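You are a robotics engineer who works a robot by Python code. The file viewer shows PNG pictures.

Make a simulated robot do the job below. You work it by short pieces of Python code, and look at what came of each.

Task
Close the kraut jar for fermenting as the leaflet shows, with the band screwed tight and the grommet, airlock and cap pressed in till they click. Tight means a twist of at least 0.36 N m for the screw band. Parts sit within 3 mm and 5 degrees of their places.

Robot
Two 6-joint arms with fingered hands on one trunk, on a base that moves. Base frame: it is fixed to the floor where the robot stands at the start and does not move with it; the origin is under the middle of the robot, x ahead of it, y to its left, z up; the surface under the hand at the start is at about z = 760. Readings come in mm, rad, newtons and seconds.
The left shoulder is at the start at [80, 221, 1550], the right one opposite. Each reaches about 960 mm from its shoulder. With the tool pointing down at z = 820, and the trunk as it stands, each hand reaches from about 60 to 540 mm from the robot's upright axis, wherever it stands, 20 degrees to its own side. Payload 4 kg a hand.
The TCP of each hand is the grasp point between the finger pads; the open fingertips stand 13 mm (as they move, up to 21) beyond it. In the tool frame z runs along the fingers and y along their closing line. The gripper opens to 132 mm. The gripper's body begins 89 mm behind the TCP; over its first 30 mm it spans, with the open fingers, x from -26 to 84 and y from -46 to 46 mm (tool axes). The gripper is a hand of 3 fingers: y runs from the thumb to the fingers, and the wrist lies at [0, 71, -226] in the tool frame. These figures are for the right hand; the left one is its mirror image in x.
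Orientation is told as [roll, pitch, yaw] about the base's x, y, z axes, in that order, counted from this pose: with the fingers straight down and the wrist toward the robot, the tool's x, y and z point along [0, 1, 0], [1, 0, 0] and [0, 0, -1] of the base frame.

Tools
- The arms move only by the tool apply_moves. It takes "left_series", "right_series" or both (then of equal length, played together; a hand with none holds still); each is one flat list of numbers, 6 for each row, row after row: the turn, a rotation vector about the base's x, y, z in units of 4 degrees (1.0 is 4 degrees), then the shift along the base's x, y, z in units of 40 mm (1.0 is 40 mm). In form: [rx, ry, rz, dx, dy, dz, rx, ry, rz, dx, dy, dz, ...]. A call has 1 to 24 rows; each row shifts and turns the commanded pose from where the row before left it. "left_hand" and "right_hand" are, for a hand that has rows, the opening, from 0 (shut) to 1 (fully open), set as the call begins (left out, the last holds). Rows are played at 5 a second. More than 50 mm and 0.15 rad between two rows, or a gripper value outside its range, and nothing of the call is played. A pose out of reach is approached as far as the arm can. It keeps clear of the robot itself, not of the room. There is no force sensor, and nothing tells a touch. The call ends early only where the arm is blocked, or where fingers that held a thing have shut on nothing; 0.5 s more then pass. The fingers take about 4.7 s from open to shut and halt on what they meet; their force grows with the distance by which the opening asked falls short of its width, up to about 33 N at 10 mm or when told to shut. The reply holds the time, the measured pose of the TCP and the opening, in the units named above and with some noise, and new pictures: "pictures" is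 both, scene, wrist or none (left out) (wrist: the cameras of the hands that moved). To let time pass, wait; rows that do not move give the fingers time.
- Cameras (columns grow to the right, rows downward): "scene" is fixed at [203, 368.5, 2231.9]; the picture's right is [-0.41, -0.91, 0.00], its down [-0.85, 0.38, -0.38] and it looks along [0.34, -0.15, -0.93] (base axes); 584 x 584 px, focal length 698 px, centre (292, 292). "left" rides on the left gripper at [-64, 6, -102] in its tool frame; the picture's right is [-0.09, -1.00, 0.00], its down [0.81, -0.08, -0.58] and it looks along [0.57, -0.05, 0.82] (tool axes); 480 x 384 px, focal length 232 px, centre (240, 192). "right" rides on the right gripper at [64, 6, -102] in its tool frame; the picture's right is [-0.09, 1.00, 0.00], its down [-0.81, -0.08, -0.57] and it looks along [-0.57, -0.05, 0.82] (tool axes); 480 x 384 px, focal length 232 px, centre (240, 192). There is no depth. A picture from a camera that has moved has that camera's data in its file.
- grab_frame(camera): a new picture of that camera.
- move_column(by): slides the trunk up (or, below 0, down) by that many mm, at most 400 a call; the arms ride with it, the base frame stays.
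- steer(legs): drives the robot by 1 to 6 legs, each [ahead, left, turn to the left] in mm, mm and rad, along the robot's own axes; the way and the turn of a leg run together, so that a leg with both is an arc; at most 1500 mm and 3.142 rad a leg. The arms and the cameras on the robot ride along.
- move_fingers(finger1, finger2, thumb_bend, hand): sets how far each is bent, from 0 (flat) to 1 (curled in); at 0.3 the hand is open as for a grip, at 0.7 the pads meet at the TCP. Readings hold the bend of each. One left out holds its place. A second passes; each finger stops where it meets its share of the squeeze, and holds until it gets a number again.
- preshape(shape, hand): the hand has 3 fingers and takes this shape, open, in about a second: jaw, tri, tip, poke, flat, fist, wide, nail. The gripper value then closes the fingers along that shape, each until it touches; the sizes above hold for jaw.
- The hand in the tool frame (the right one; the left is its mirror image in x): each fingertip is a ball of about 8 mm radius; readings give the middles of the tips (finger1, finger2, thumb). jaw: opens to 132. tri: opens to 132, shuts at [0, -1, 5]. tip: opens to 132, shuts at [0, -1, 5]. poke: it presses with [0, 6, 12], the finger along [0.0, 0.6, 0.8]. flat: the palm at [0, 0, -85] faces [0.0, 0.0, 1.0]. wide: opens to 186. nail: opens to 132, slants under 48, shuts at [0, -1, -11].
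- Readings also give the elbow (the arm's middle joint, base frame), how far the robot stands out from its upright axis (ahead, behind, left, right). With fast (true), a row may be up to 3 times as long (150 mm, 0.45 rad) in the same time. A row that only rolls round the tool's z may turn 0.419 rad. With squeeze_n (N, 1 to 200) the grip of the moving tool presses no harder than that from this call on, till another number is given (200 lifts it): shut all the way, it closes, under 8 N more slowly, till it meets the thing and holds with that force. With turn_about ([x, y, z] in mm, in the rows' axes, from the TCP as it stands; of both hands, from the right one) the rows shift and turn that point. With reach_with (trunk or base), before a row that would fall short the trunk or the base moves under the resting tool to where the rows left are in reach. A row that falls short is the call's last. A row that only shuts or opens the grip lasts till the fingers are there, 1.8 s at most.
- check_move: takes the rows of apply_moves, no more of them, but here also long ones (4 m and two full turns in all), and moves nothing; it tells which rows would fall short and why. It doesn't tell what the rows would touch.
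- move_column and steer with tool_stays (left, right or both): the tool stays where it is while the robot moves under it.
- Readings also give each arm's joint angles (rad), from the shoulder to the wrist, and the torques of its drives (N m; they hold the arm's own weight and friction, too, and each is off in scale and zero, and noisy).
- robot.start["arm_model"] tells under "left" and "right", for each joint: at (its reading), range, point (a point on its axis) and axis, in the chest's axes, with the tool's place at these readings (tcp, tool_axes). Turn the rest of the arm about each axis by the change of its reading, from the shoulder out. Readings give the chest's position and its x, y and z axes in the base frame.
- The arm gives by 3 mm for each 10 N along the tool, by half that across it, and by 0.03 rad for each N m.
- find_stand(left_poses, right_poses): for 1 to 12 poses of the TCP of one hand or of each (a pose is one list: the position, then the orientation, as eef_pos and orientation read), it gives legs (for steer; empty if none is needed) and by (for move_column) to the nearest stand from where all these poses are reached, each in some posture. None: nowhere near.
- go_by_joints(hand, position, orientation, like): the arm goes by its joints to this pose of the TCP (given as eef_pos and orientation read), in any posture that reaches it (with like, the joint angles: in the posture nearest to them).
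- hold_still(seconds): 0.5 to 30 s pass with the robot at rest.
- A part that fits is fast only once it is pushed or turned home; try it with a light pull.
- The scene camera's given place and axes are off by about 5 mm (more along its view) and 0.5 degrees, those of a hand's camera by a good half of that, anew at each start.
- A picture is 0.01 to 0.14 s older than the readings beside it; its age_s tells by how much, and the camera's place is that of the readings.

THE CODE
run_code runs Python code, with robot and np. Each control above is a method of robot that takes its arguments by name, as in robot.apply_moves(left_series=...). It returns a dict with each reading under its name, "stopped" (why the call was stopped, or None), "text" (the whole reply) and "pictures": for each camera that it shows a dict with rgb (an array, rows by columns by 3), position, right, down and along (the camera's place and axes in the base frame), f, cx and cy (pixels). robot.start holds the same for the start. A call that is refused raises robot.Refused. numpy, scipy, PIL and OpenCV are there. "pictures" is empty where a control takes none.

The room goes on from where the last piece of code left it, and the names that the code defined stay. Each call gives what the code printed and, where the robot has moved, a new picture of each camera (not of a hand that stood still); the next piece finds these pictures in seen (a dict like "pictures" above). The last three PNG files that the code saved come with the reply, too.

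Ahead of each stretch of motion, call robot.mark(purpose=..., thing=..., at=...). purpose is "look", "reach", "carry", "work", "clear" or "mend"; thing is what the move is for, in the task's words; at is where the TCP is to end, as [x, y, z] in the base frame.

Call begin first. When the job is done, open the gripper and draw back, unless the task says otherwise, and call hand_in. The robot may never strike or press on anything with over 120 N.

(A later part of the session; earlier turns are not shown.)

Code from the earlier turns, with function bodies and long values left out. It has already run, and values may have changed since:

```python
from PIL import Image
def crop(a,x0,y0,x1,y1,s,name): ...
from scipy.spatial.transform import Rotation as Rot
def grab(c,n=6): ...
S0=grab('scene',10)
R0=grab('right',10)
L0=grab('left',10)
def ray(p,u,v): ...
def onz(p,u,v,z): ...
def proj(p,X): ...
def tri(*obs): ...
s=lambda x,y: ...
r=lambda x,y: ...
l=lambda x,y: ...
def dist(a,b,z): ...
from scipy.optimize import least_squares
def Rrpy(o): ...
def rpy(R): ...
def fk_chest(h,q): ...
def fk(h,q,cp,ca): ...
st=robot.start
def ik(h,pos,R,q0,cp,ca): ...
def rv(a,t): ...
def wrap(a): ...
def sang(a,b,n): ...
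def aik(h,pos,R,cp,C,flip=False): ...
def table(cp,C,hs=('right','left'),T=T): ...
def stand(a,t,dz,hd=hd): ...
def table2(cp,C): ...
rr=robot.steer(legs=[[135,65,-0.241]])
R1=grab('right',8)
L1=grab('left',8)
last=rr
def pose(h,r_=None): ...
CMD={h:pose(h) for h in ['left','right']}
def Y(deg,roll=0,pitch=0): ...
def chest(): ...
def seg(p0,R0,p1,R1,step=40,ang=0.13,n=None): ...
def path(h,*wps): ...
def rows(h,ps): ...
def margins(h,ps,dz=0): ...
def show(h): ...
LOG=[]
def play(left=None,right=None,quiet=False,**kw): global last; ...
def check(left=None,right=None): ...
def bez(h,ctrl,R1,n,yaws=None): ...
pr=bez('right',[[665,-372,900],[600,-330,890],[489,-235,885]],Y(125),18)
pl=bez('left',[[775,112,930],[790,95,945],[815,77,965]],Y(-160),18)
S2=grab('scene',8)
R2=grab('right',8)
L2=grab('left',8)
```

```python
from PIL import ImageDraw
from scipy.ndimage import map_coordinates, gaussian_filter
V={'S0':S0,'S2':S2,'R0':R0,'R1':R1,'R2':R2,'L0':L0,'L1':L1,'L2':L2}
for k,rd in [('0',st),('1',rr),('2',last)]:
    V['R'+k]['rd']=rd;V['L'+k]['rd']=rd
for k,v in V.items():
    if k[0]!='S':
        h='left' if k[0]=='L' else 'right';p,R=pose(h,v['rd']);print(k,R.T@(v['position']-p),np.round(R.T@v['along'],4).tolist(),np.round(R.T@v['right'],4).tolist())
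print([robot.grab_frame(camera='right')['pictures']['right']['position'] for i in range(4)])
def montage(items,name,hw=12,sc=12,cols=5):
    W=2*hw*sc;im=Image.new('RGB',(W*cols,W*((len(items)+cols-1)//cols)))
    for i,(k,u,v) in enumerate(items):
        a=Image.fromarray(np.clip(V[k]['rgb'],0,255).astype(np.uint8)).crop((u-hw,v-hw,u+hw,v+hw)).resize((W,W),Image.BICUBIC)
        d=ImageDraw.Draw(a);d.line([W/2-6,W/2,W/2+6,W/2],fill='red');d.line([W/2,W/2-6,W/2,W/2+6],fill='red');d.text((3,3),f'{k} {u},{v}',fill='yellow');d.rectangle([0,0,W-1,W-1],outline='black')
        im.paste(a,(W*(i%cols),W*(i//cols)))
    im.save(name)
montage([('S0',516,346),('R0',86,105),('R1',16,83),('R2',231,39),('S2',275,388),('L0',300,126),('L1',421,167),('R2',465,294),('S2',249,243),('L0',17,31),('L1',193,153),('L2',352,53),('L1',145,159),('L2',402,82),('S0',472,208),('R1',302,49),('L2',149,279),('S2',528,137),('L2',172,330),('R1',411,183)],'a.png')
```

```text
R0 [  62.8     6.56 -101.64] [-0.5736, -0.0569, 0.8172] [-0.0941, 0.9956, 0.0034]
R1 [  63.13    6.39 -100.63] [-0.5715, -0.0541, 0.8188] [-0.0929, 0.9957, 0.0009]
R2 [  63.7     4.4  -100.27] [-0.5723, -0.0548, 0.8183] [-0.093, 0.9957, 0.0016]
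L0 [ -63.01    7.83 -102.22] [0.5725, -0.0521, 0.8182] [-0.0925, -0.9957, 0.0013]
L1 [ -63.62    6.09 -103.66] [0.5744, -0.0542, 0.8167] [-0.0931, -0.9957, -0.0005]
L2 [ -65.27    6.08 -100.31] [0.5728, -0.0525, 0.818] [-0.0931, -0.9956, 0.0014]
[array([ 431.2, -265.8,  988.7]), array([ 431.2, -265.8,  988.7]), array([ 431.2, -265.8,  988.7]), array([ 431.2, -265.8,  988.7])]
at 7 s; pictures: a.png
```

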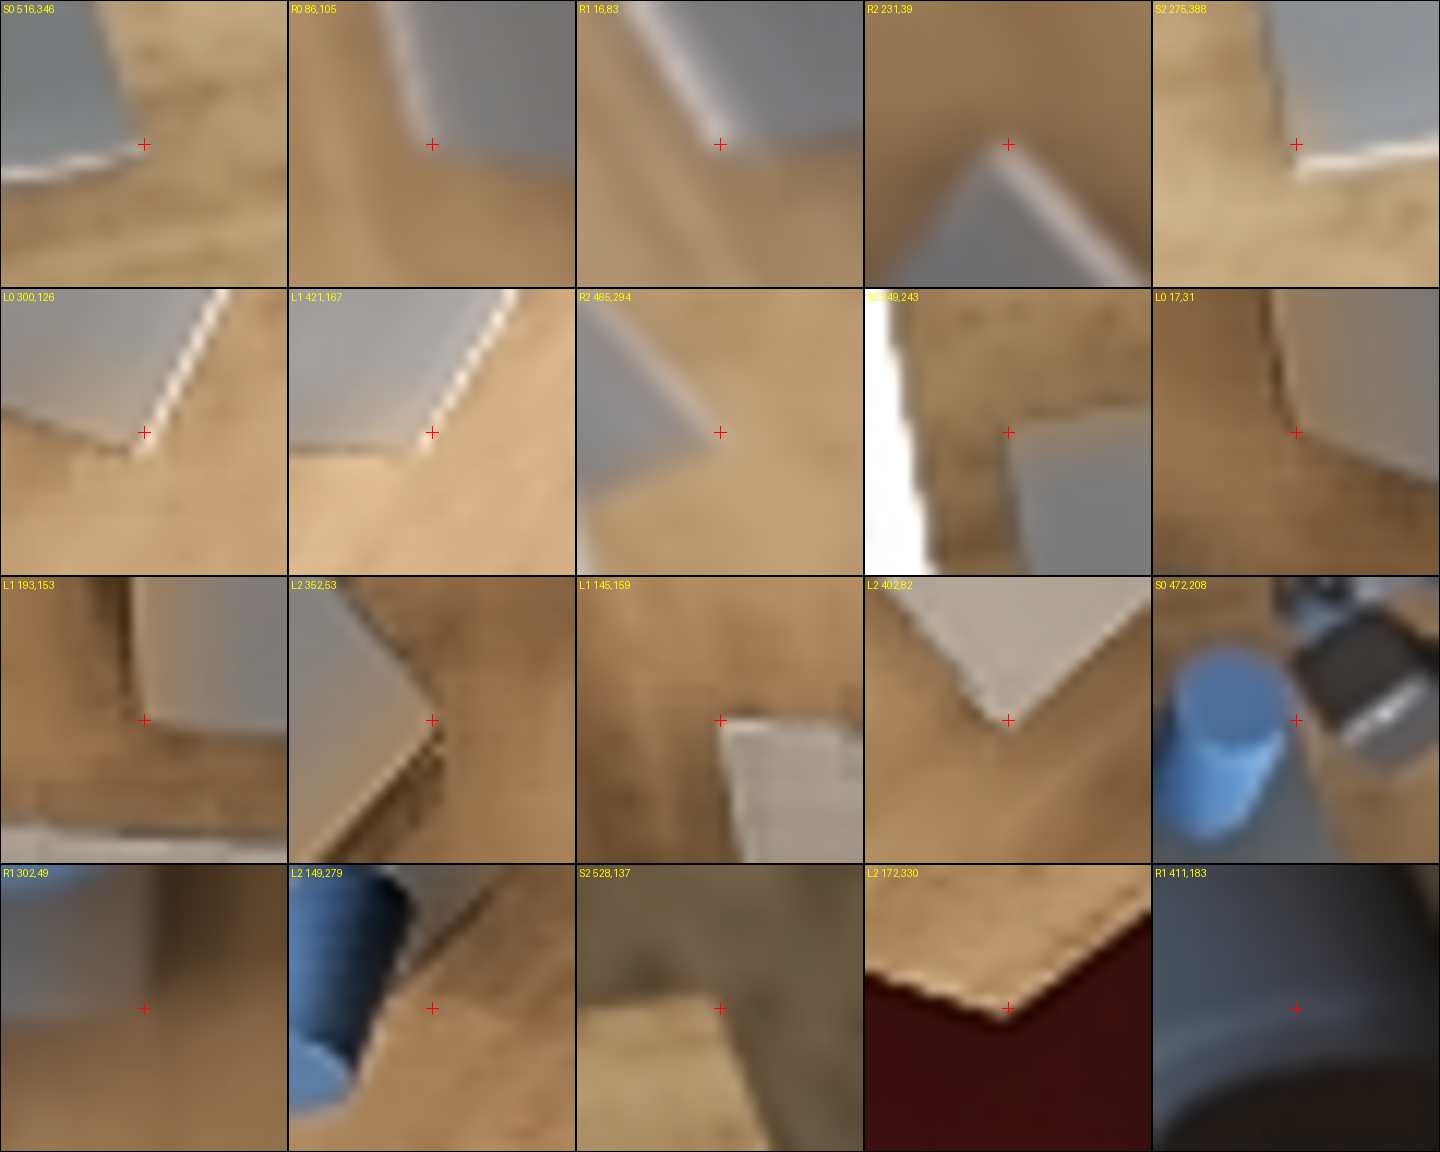

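```python
PTS={'A':[('S0',516.2,346.3),('R0',85.2,105.6),('R1',16.4,84.1),('R2',230.6,38.6)],
'D':[('S2',275.0,390.2),('L0',299.8,127.8),('L1',420.0,168.3),('R2',465.2,294.8)],
'C':[('S2',248.8,242.3),('L0',16.7,30.8),('L1',192.3,153.1),('L2',352.6,53.0)],
'E':[('L1',144.8,158.7),('L2',402,83.2)],
'F':[('S2',527.6,135.6),('L2',171.7,331.0)],
'lidhole':[('S0',260+1057/5,190+450/5),('R0',60+603/4,78)],
'floattop':[('S0',466.5,206.3),('R0',347,131),('R1',293.8,24.2),('L2',137,284)],
'grom':[('L0',123.6,54.8),('L1',275.3,152.8),('S2',264,286)],
'captop':[('S0',348,240.5),('L2',208.3,173.8)]}
CAL={'S':np.zeros(6),'R':np.zeros(6),'L':np.zeros(6)}
VD={}
def cam(k,cal=None,vd=None):
    v=V[k];c=(cal or CAL)[k[0]]+(VD if vd is None else vd).get(k,0)
    M=np.array([v['right'],v['down'],v['along']]).T;U,_,Vt=np.linalg.svd(M);M=U@Vt
    p=dict(v);p['position']=v['position']+M@c[:3];M=M@Rot.from_rotvec(c[3:]/1000).as_matrix()
    p['right'],p['down'],p['along']=M.T;return p
def circ(c,r_,a,Rm=None):
    P=np.stack([r_*np.cos(a),r_*np.sin(a),0*a],-1)
    return np.array(c,float)+(P if Rm is None else P@Rm.T)
def overlay(k,circles,box=None,sc=None,pts=(),gain=1):
    p=cam(k);a=np.linspace(0,2*np.pi,73)
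    cs=[proj(p,circ(c[:3],c[3],a,c[4] if len(c)>4 else None)) for c in circles]
    if box is None:
        al=np.vstack(cs);box=[int(al[:,0].min()-8),int(al[:,1].min()-8),int(al[:,0].max()+9),int(al[:,1].max()+9)]
    sc=sc or max(1,int(700/max(box[2]-box[0],box[3]-box[1])))
    im=Image.fromarray(np.clip(p['rgb']*gain,0,255).astype(np.uint8)).crop(box).resize(((box[2]-box[0])*sc,(box[3]-box[1])*sc),Image.BICUBIC)
    d=ImageDraw.Draw(im);cols=['red','yellow','cyan','magenta','lime','white','blue','orange']
    for i,c in enumerate(cs):
        for x,y in (c-box[:2])*sc: d.ellipse([x-1,y-1,x+1,y+1],fill=cols[i%8])
    for q in pts:
        x,y=(np.array(q)-box[:2])*sc;d.line([x-3,y,x+3,y],fill='blue');d.line([x,y-3,x,y+3],fill='blue')
    d.text((2,2),f'{k} {box} x{sc}',fill='white');return im
def sheet(ims,name,cols=2):
    w=max(i.width for i in ims);h=max(i.height for i in ims);o=Image.new('RGB',(w*min(cols,len(ims)),h*((len(ims)+cols-1)//cols)))
    for i,m in enumerate(ims): o.paste(m,(w*(i%cols),h*(i//cols)))
    o.save(name)
def edges(k,c,w=3,a0=0,a1=360,n_=48,thr=4):
    p=cam(k);a=np.radians(np.linspace(a0,a1,n_,endpoint=False));Rm=c[4] if len(c)>4 else None
    u=proj(p,circ(c[:3],c[3],a,Rm));t=proj(p,circ(c[:3],c[3],a+.01,Rm))-u;t/=np.linalg.norm(t,axis=1)[:,None];nn=np.stack([t[:,1],-t[:,0]],1)
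    ss=np.arange(-w,w+.01,.1);out=[];H_,W_=p['rgb'].shape[:2]
    if 'sm' not in V[k]: V[k]['sm']=[gaussian_filter(p['rgb'][...,ch],.6) for ch in range(3)]
    q=u[:,None,:]+ss[None,:,None]*nn[:,None,:]
    def samp(q): return np.stack([map_coordinates(V[k]['sm'][ch],[q[...,1]-.5,q[...,0]-.5],order=3,mode='nearest') for ch in range(3)],-1)
    g=np.linalg.norm(samp(q+.5*nn[:,None,:])-samp(q-.5*nn[:,None,:]),axis=-1)
    for i in range(len(u)):
        j=g[i].argmax()
        if 0<j<len(ss)-1 and g[i,j]>thr and 2<q[i,j,0]<W_-2 and 2<q[i,j,1]<H_-2: out.append(q[i,j])
    return np.array(out).reshape(-1,2)
def rays(p,uv):
    return p['along']+np.outer((uv[:,0]-p['cx'])/p['f'],p['right'])+np.outer((uv[:,1]-p['cy'])/p['f'],p['down'])
def cres(p,uv,c,Rm=None):
    Rm=np.eye(3) if Rm is None else Rm
    d=rays(p,uv)@Rm;o=(p['position']-c[:3])@Rm;X=o+d*(-o[2]/d[:,2])[:,None];a=np.arctan2(X[:,1],X[:,0])
    u=proj(p,circ(c[:3],c[3],a,Rm));t=proj(p,circ(c[:3],c[3],a+.001,Rm))-u;t/=np.linalg.norm(t,axis=1)[:,None]
    return (uv-u)[:,0]*t[:,1]-(uv-u)[:,1]*t[:,0]
CIR={};COBS={};XP={}
def BA(verbose=True):
    global CAL,VD
    pn=list(PTS);cn=list(COBS);vn=sorted({o[0] for v in list(PTS.values())+list(COBS.values()) for o in v if o[0][0]!='S'})
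    x0=np.r_[CAL['S'],CAL['R'],CAL['L'],np.zeros(6*len(vn)),np.concatenate([tri(*[(cam(k),u,v) for k,u,v in PTS[m]])[0] for m in pn]),np.concatenate([CIR[m] for m in cn]) if cn else []]
    def un(x):
        cal={'S':x[:6],'R':x[6:12],'L':x[12:18]};i=18;vd={k:x[i+6*j:i+6*j+6] for j,k in enumerate(vn)};i+=6*len(vn)
        P={k:x[i+3*j:i+3*j+3] for j,k in enumerate(pn)};i+=3*len(pn);C={k:x[i+4*j:i+4*j+4] for j,k in enumerate(cn)};return cal,vd,P,C
    def f(x):
        cal,vd,P,C=un(x);cs={k:cam(k,cal,vd) for k in vn+[k for k in V if k[0]=='S']}
        o=[cal['S']/[4,4,8,6,6,6],cal['R']/[2,2,3,3.5,3.5,3.5],cal['L']/[2,2,3,3.5,3.5,3.5]]+[v/VSIG for v in vd.values()]
        e=[(proj(cs[k],P[m])-[u,v])/.4 for m in pn for k,u,v in PTS[m]]
        e=np.concatenate(e);o.append(np.sign(e)*np.sqrt(4*np.log1p(e*e/4)))
        for m in cn:
            for k,uv in COBS[m]:
                e=cres(cs[k],uv,C[m])/.3;o.append(np.sign(e)*np.sqrt(2*np.log1p(e*e/2))*min(1,np.sqrt(10/len(uv))))
        return np.concatenate(o)
    s_=least_squares(f,x0,max_nfev=30);CAL,VD,P,C=un(s_.x);XP.update(P);CIR.update(C)
    sd=un(np.sqrt(np.diag(np.linalg.inv(s_.jac.T@s_.jac))))
    if verbose:
        for k in CAL: print(k,CAL[k],'+-',sd[0][k])
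        for m in pn: print(m,P[m],[np.round(proj(cam(k),P[m])-[u,v],1).tolist() for k,u,v in PTS[m]])
        for m in cn: print(m,C[m],'+-',sd[3][m],[(k,round(float(np.median(np.abs(cres(cam(k),uv,C[m])))),2)) for k,uv in COBS[m]])
VSIG=np.array([.3,.3,.3,1,1,1])
BA()
```

```text
S [-0.63 -0.74 -1.77  0.13 -2.86 -6.38] +- [3.57 3.57 3.06 2.28 2.26 1.79]
R [ 0.21 -3.29 -2.99  2.59  2.91 -1.96] +- [0.95 1.34 1.63 3.   2.64 2.16]
L [ 1.69 -0.38 -2.41  1.33 -3.29 -2.06] +- [0.98 1.36 1.65 2.69 2.37 1.76]
A [ 434.94 -270.18  767.66] [[0.3, 0.1], [0.1, -0.3], [-0.1, 0.1], [-0.1, 0.0]]
D [557.7  254.69 766.61] [[-0.0, -0.3], [0.4, 0.1], [-0.3, -0.1], [0.1, -0.0]]
C [905.74 173.61 768.62] [[-0.2, 0.0], [-0.0, -0.1], [0.3, -0.2], [0.2, 0.0]]
E [984.85 175.25 761.09] [[-0.1, 0.1], [-0.1, -0.0]]
F [ 907.47 -584.36  756.7 ] [[-0.0, -0.1], [-0.1, -0.0]]
lidhole [ 609.11 -249.91  784.68] [[0.1, 0.0], [0.0, -0.0]]
floattop [ 774.29 -323.75  799.57] [[-0.3, 0.0], [0.1, -0.3], [-0.1, 0.3], [-0.0, 0.2]]
grom [783.47 184.93 782.75] [[-0.2, 0.2], [0.1, -0.3], [0.1, 0.1]]
captop [814.68 -39.47 774.44] [[-0.0, 0.1], [0.0, 0.0]]
at 7 s; pictures: none, as the robot has not moved
```

```python
def o3(k,x,y): return (cam(k),x/3,y/3)
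print('knob',tri((cam('S0'),260+1143/5,190+688/5),(cam('R0'),60+190/4,68),o3('R2',715,408),(cam('R1'),10,26.5)))
print('gasket',tri((cam('S2'),297.5,258.5),(cam('L1'),180+474/8,25+450/8),o3('L2',753,285)))
print('band',tri((cam('S2'),385,239),o3('R2',637,935),o3('L2',508,622)))
CIR.update(lid=np.array([609,-250,770,42.5]),boss=np.array([609,-250,784,14]),hole=np.array([609,-250,784,8]),knob=np.array([492,-229,790,11.5]),wtop=np.array([492,-229,776,34]),wbot=np.array([492,-229,766,34]),
 gout=np.array([821,78,771,42.5]),gin=np.array([821,78,771,33.5]),bin=np.array([779,-118,785,34]),bout=np.array([779,-118,785,46]),cap=np.array([814.7,-39.5,775,21]),float=np.array([774.3,-323.7,799.6,11]))
sheet([overlay(k,[CIR[m] for m in ms],sc=s_) for k,ms,s_ in [('R0',['lid','boss','hole'],6),('R2',['knob','wtop','wbot'],6),('R0',['knob','wtop','wbot'],6),('L1',['gout','gin'],6),('L2',['gout','gin'],6),('L2',['bout','bin','cap'],5),('R2',['bout','bin','cap'],6),('S0',['bout','bin','cap'],6),('S0',['lid','boss','hole'],10)]],'a.png',3)
ims=[]
for k,h in [('R2','right'),('R0','right'),('L2','left'),('L0','left')]:
    p,R=pose(h,V[k]['rd']);c=cam(k);cs=[]
    for t_ in V[k]['rd'][h+'_fingertips']:
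        X=p+R@t_;z=X-c['position'];z/=np.linalg.norm(z);x=np.cross(z,[1,0,0]);x/=np.linalg.norm(x);cs.append([*X,8,np.array([x,np.cross(z,x),z]).T])
    ims.append(overlay(k,cs,box=[60,115,420,225],sc=4))
sheet(ims,'b.png',1)
```

```text
knob (array([ 494.3 , -228.24,  788.16]), [array([ 0.2, -0.4]), array([ 0.6, -0.4]), array([ 1.1, -0.7]), array([-0.2,  0.3])])
gasket (array([821.46,  85.92, 771.05]), [array([ 0. , -0.2]), array([-0.5, -0. ]), array([-0.6, -0.6])])
band (array([ 779.63, -116.21,  787.08]), [array([-0.1, -0.3]), array([ 0.5, -0.5]), array([-0.2,  0.4])])
at 7 s; pictures: a.png, b.png
```

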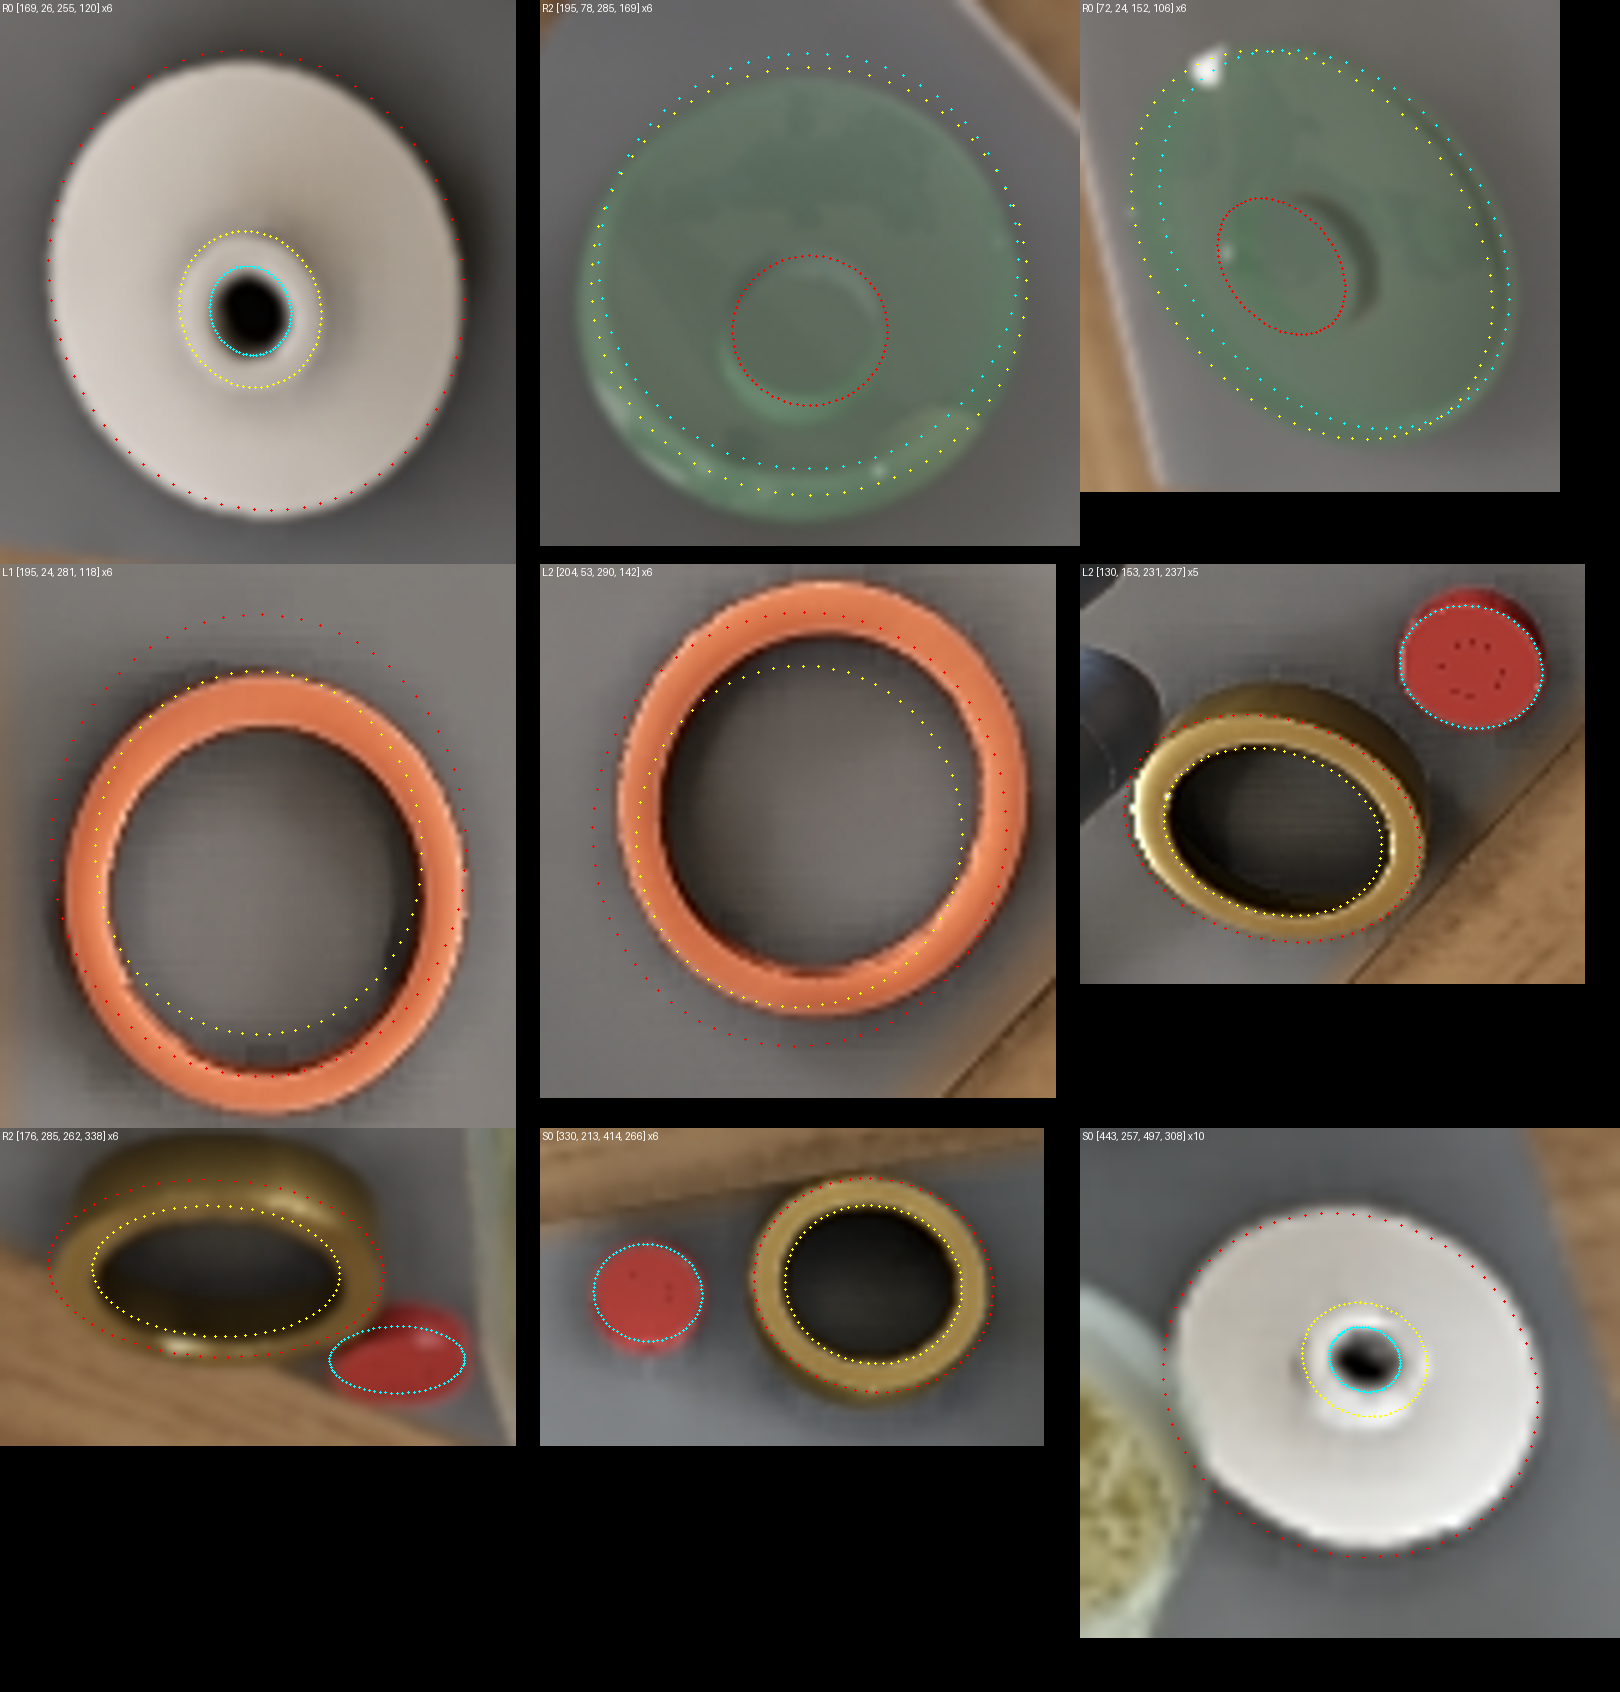

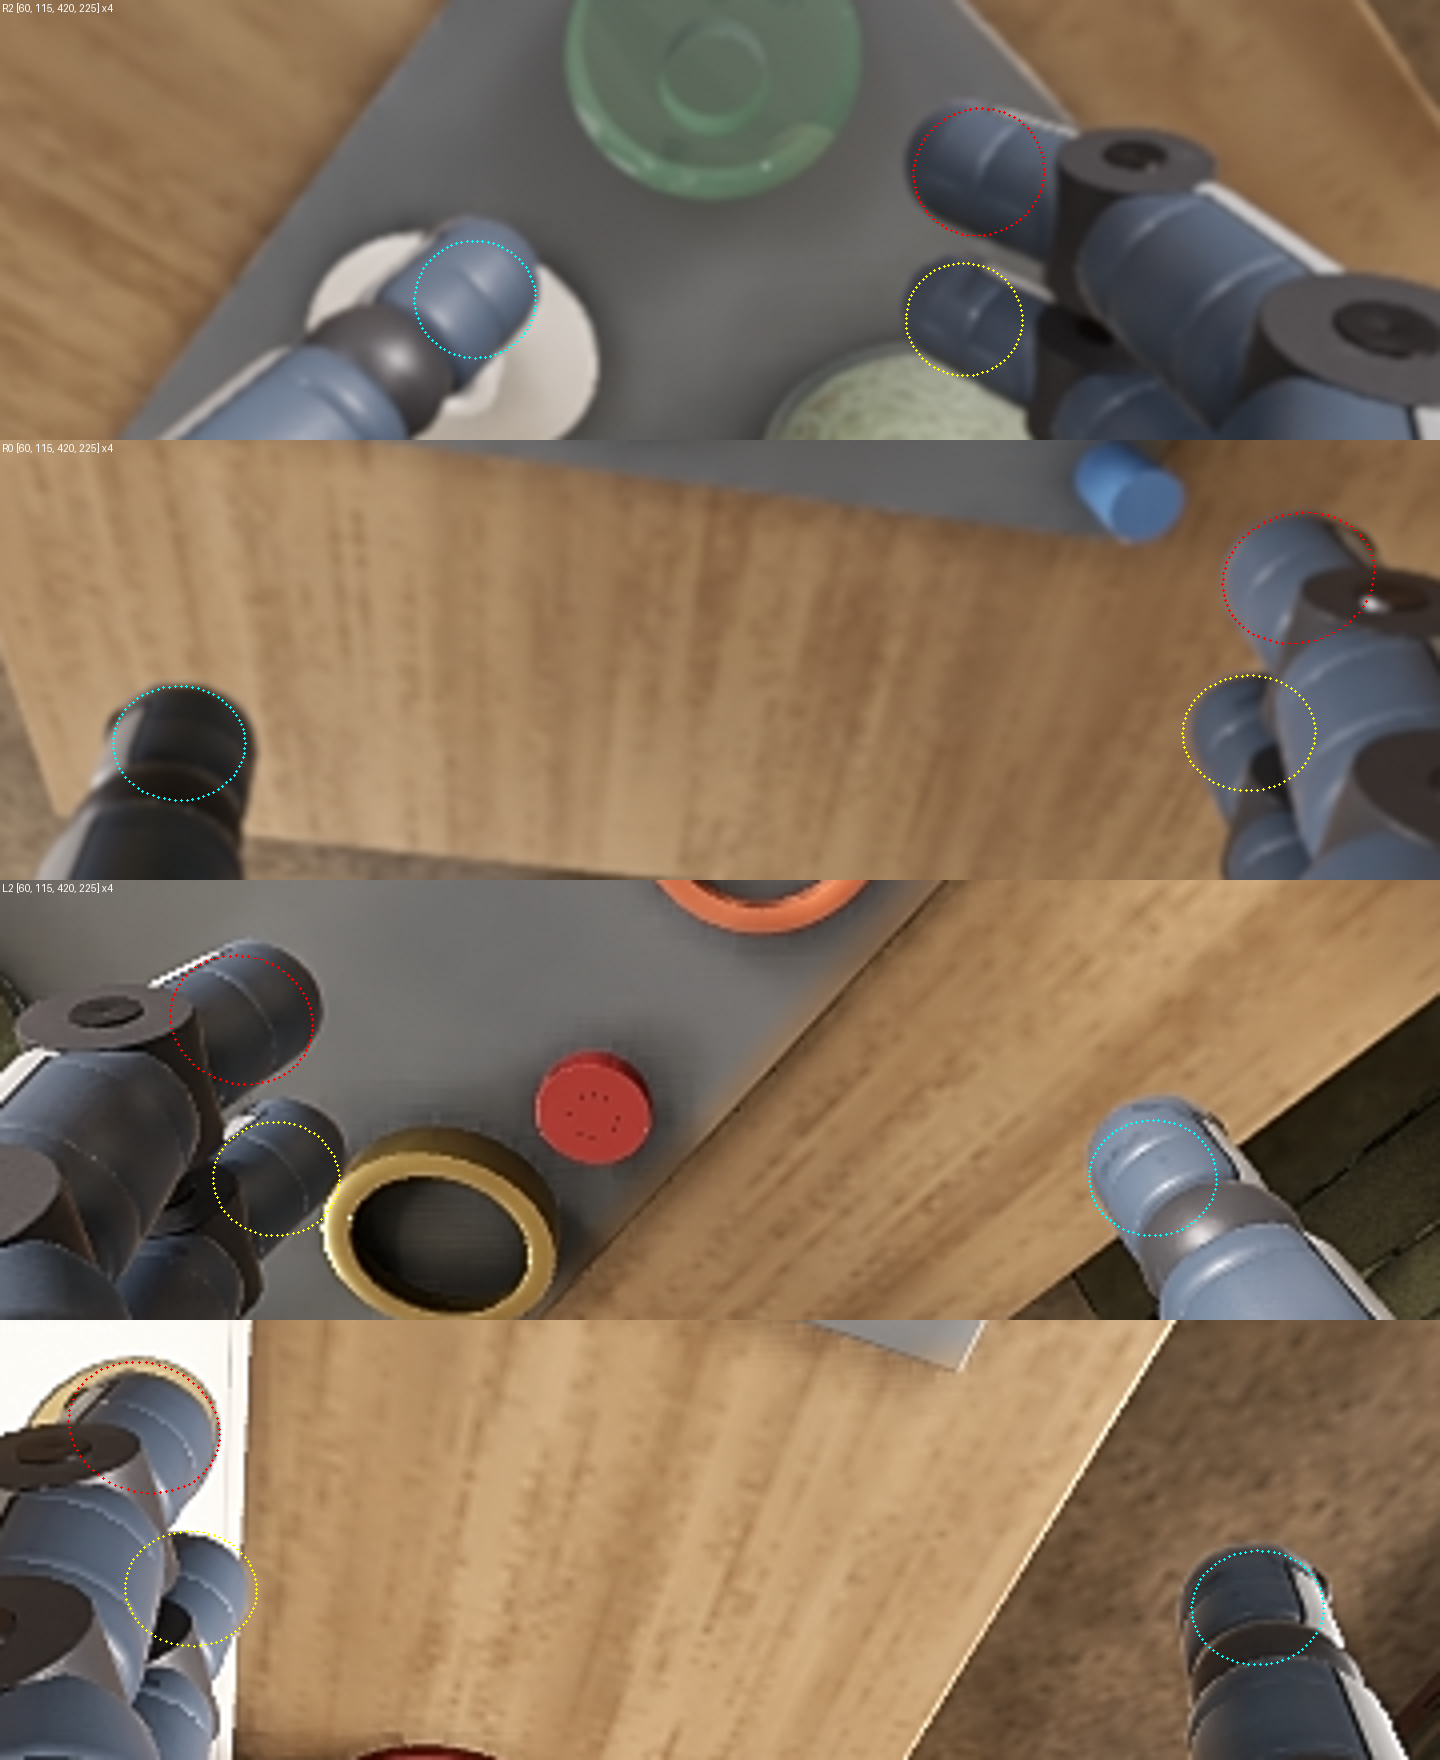

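```python
print(seen['right']['position'] if 'right' in seen else seen.keys())
print(robot.check_move(right_series=[0]*6).keys())
for i in range(3):
    x=robot.hold_still(seconds=0.5);g=robot.grab_frame(camera='right')['pictures']['right'];g2=robot.grab_frame(camera='left')['pictures']['left']
    print(x['right_eef_pos'],x['right_orientation'],g['position'],g['along'].tolist(),x['right_joint angles'],x['chest position']);print('    ',x['left_eef_pos'],x['left_orientation'],g2['position'],g2['along'].tolist(),x['robot x, y, heading'],x['left_fingertips'])
```

```text
[ 431.2 -265.8  988.7]
dict_keys(['stopped', 'text', 'every row is in reach', 'right fingertips at the last pose, as now bent (base frame)', 'pictures'])
[485.6, -232.3, 888.5] [0.0, -0.008, 2.18] [ 431.2 -265.8  988.8] [0.497, 0.288, -0.8186] [-0.286, -0.26, 0.0, 1.758, -0.628, -1.159, -1.981] [144.4, 46.1, 1550.6]
     [810.3, 78.3, 969.2] [0.0, 0.002, -2.793] [ 782.2  137.4 1069.6] [0.2465, -0.5198, -0.818] [140.3, 50.0, -0.249] [[-11.6, 60.4, 5.7], [12.4, 60.2, 5.2], [-0.1, -61.3, 4.4]]
[485.7, -232.3, 888.5] [0.0, -0.008, 2.18] [ 431.3 -265.8  988.8] [0.497, 0.288, -0.8185] [-0.286, -0.26, 0.0, 1.758, -0.628, -1.159, -1.981] [144.4, 46.1, 1550.6]
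     [810.4, 78.3, 969.2] [0.0, 0.002, -2.793] [ 782.3  137.4 1069.6] [0.2465, -0.5198, -0.818] [140.3, 50.0, -0.249] [[-11.6, 60.4, 5.7], [12.4, 60.2, 5.2], [-0.1, -61.3, 4.4]]
[485.7, -232.3, 888.5] [0.0, -0.008, 2.18] [ 431.3 -265.8  988.8] [0.497, 0.288, -0.8185] [-0.286, -0.26, 0.0, 1.758, -0.628, -1.159, -1.981] [144.4, 46.1, 1550.6]
     [810.5, 78.3, 969.2] [0.0, 0.002, -2.793] [ 782.3  137.4 1069.6] [0.2465, -0.5198, -0.818] [140.3, 50.0, -0.249] [[-11.6, 60.4, 5.7], [12.4, 60.2, 5.2], [-0.1, -61.3, 4.4]]
at 9 s; pictures: scene
```

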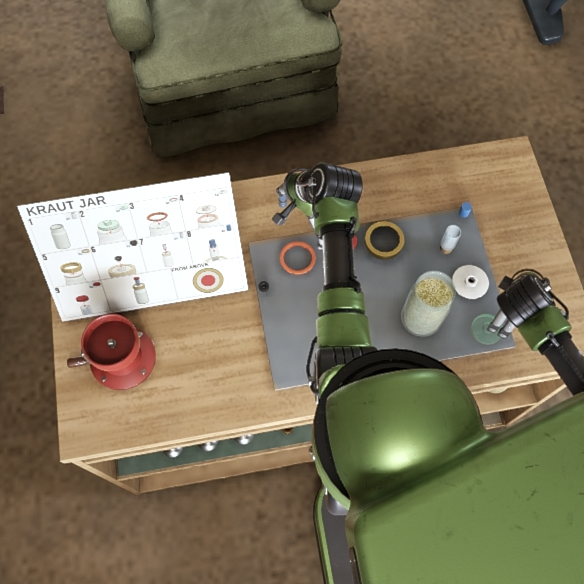

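```python
CIR['gout'][:3]=CIR['gin'][:3]=[821.4,86,771];CIR['bin'][:3]=CIR['bout'][:3]=[779.6,-116.2,787]
for m in ['knob','wtop','wbot']: CIR[m][:2]=[494.3,-228.2]
def az(k,c):
    d=cam(k)['position']-np.array(c[:3]);return np.degrees(np.arctan2(d[1],d[0]))
def add(m,k,w=2.5,rng=None,n_=48,far=None,near=None,thr=4):
    a0,a1=rng or (0,360)
    if far: a=az(k,CIR[m])+180;a0,a1=a-far,a+far
    if near: a=az(k,CIR[m]);a0,a1=a-near,a+near
    uv=edges(k,CIR[m],w,a0,a1,n_,thr)
    COBS[m]=[o for o in COBS.get(m,[]) if o[0]!=k]+[(k,uv)];return uv
for k in ['S0','R0','R1']: add('lid',k)
for k in ['S2','L1','L2']: add('gout',k,2);add('gin',k,2)
for k in ['S0','L2','R2']: add('bin',k,2)
for k in ['S0','R0','R1','R2']: add('wtop',k,2.5,far=80);add('wbot',k,2.5,near=60)
for k in ['S0','R0','R1','L2']: add('float',k,1.5,far=90,n_=20)
for k in ['S0','L2','R2']: add('cap',k,1.5,far=90,n_=20)
VSIG=np.array([.7,.7,.7,1.3,1.3,1.3])
BA();print(VD)
sheet([overlay(k,[CIR[m] for m in ms],sc=s_) for k,ms,s_ in [('R1',['knob','wtop','wbot'],6),('R2',['knob','wtop','wbot'],6),('R0',['knob','wtop','wbot'],6),('S0',['knob','wtop','wbot'],10)]],'a.png',2)
J=np.array([581,-112])
jc=[[*J,766,47],[*J,880,47],[*J,920,41],[*J,920,37],[*J,890,37]]
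sheet([overlay('S0',jc,sc=9),overlay('R2',jc,box=[230,180,400,384],sc=4),overlay('L2',jc,box=[0,100,120,260],sc=5)],'b.png',3)
```

```text
S [-0.23 -1.46 -2.46 -0.06 -3.44 -6.48] +- [3.44 3.43 2.79 2.17 2.16 1.57]
R [ 0.18 -3.72 -2.76  1.64  3.26 -1.03] +- [0.76 1.28 1.56 2.41 2.1  1.8 ]
L [ 0.3  -0.36 -2.96  0.82 -0.89 -0.74] +- [0.76 1.3  1.61 2.48 1.99 1.78]
A [ 434.84 -269.99  766.79] [[0.2, 0.5], [-0.1, 0.0], [0.0, -0.1], [-0.1, 0.1]]
D [557.68 254.91 766.66] [[0.1, -0.1], [0.3, 0.1], [-0.2, 0.1], [-0.0, -0.0]]
C [906.78 173.72 767.22] [[-0.1, 0.2], [0.1, -0.1], [0.4, -0.1], [0.4, 0.2]]
E [986.88 175.58 758.75] [[-0.2, 0.1], [-0.1, -0.1]]
F [ 907.42 -583.21  758.11] [[-0.0, -0.0], [-0.0, -0.0]]
lidhole [ 609.65 -249.38  785.27] [[0.0, 0.0], [0.0, -0.0]]
floattop [ 774.2  -323.71  800.  ] [[-0.0, 0.2], [-0.0, 0.2], [0.0, -0.1], [0.1, 0.0]]
grom [784.29 185.07 781.53] [[-0.2, 0.2], [0.0, -0.2], [0.2, 0.2]]
captop [814.15 -38.43 777.38] [[-0.0, 0.1], [0.0, 0.0]]
lid [ 609.61 -250.34  774.83   41.56] +- [0.48 0.48 2.01 0.12] [('S0', 0.09), ('R0', 0.08), ('R1', 0.09)]
gout [821.75  85.68 774.08  41.27] +- [0.53 0.53 2.21 0.18] [('S2', 0.11), ('L1', 0.06), ('L2', 0.11)]
gin [821.52  85.63 774.19  32.76] +- [0.53 0.52 2.22 0.16] [('S2', 0.19), ('L1', 0.15), ('L2', 0.21)]
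bin [ 780.22 -115.78  786.85   34.2 ] +- [0.51 0.52 1.96 0.14] [('S0', 0.09), ('L2', 0.19), ('R2', 0.21)]
wtop [ 494.72 -228.62  778.99   34.24] +- [0.55 0.53 2.04 0.27] [('S0', 0.34), ('R0', 0.11), ('R1', 0.05), ('R2', 0.1)]
wbot [ 494.08 -228.51  769.6    33.57] +- [0.52 0.52 2.09 0.28] [('S0', 0.18), ('R0', 0.14), ('R1', 0.08), ('R2', 0.14)]
float [ 773.88 -324.4   800.4    11.36] +- [0.64 0.64 2.15 0.16] [('S0', 0.05), ('R0', 0.07), ('R1', 0.1), ('L2', 0.13)]
cap [814.19 -38.84 777.4   21.11] +- [0.52 0.53 2.02 0.2 ] [('S0', 0.07), ('L2', 0.1), ('R2', 0.07)]
{'L0': array([ 0.25,  0.29, -0.12, -0.25,  0.35,  0.14]), 'L1': array([-0.33, -0.76,  0.28,  0.72, -0.65, -0.15]), 'L2': array([ 0.12,  0.43, -0.32, -0.36,  0.18, -0.09]), 'R0': array([ 0.26, -0.73, -0.21,  0.79,  0.39,  0.5 ]), 'R1': array([-0.31,  0.42,  0.03, -0.37, -0.57,  0.15]), 'R2': array([ 0.07, -0.14,  0.03, -0.19,  0.64, -0.79])}
at 9 s; pictures: a.png
```

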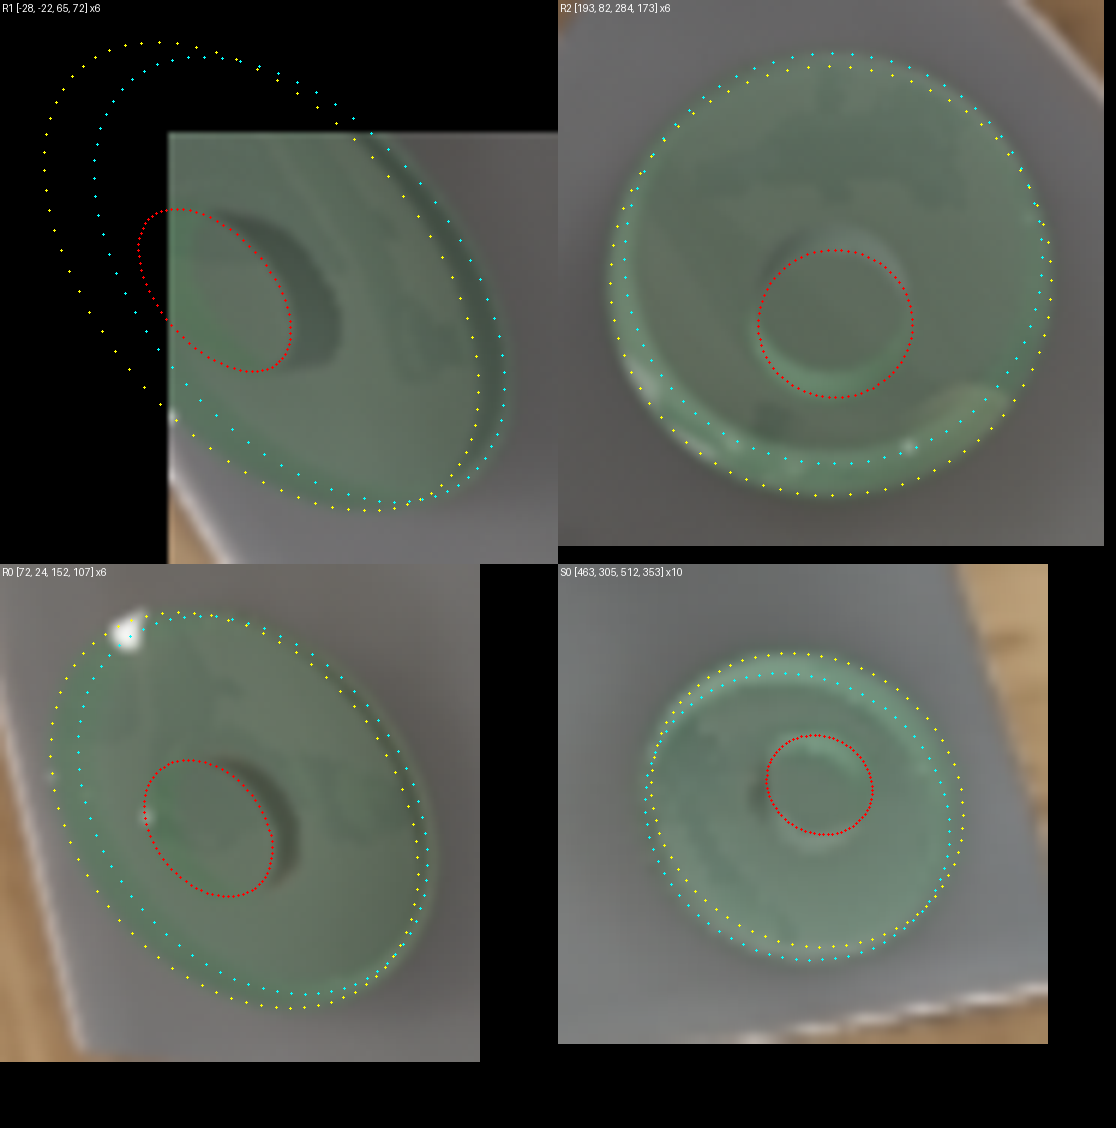

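View /workdir/runs/start0/b.png

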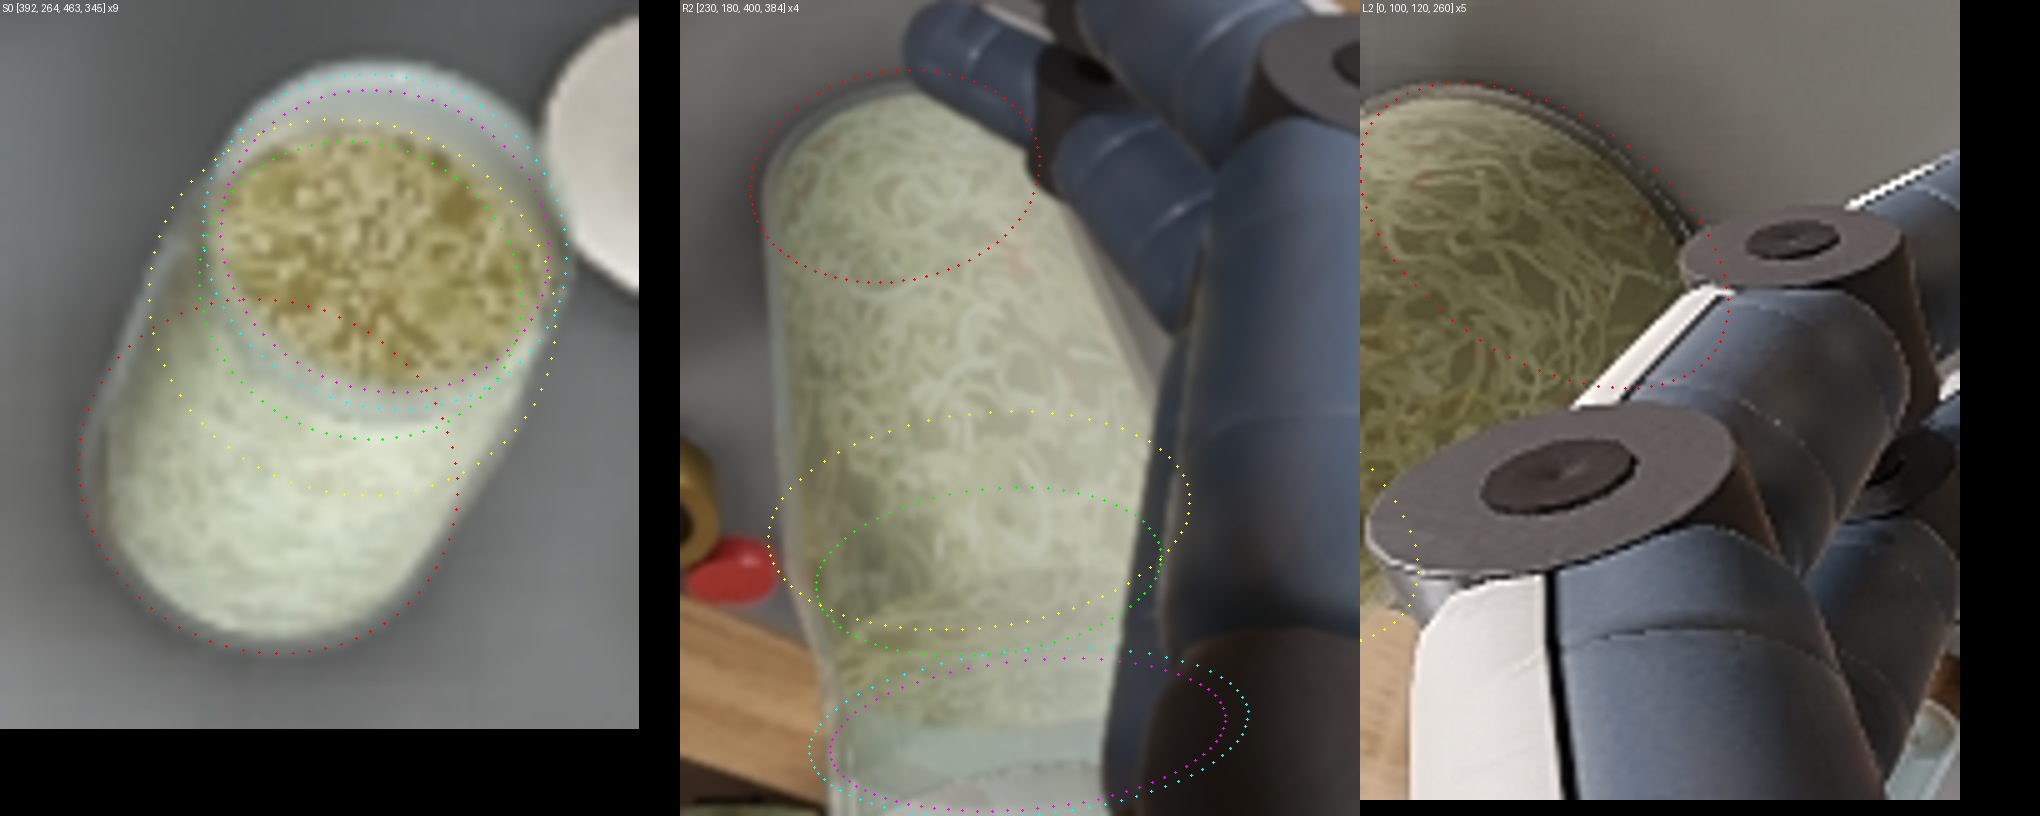

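```python
def orth(M): U,_,Vt=np.linalg.svd(M);return U@Vt
def mk(r_,a): r_=np.array(r_);a=np.array(a);return orth(np.array([r_,np.cross(a,r_),a]).T)
MNT={'R':(np.array([64,6,-101.7]),mk([-.0933,.9956,0],[-.5725,-.0537,.818])),'L':(np.array([-64,6,-101.7]),mk([-.0933,-.9956,0],[.5725,-.0537,.818]))}
def tcp_of(k):
    "tool pose that goes with the fitted camera of view k"
    z={'S':np.zeros(6),'R':np.zeros(6),'L':np.zeros(6)}
    c=cam(k,z);M=np.array([c['right'],c['down'],c['along']]).T;t,Mm=MNT[k[0]];R=M@Mm.T;return c['position']-R@t,R
def tipc(k):
    h='left' if k[0]=='L' else 'right';p,R=tcp_of(k);c=cam(k);cs=[]
    for t_,r_ in zip(V[k]['rd'][h+'_fingertips'],[8,8,9]):
        X=p+R@t_;z=X-c['position'];z/=np.linalg.norm(z);x=np.cross(z,[1,0,0]);x/=np.linalg.norm(x);cs.append([*X,r_,np.array([x,np.cross(z,x),z]).T])
    return cs
sheet([overlay(k,tipc(k),box=[60,115,420,225],sc=4) for k in ['R2','R1','L2','L1']],'c.png',1)
for k in ['R0','R1','R2','L0','L1','L2']:
    print(k,tcp_of(k)[0]-pose('left' if k[0]=='L' else 'right',V[k]['rd'])[0])
```

```text
R0 [ 0.55 -0.56 -0.27]
R1 [-0.35 -1.04 -0.91]
R2 [ 1.06 -1.18 -1.56]
L0 [1.72 1.14 0.77]
L1 [ 0.5  -0.01  1.39]
L2 [-0.43  0.96 -0.84]
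at 9 s; pictures: c.png
```

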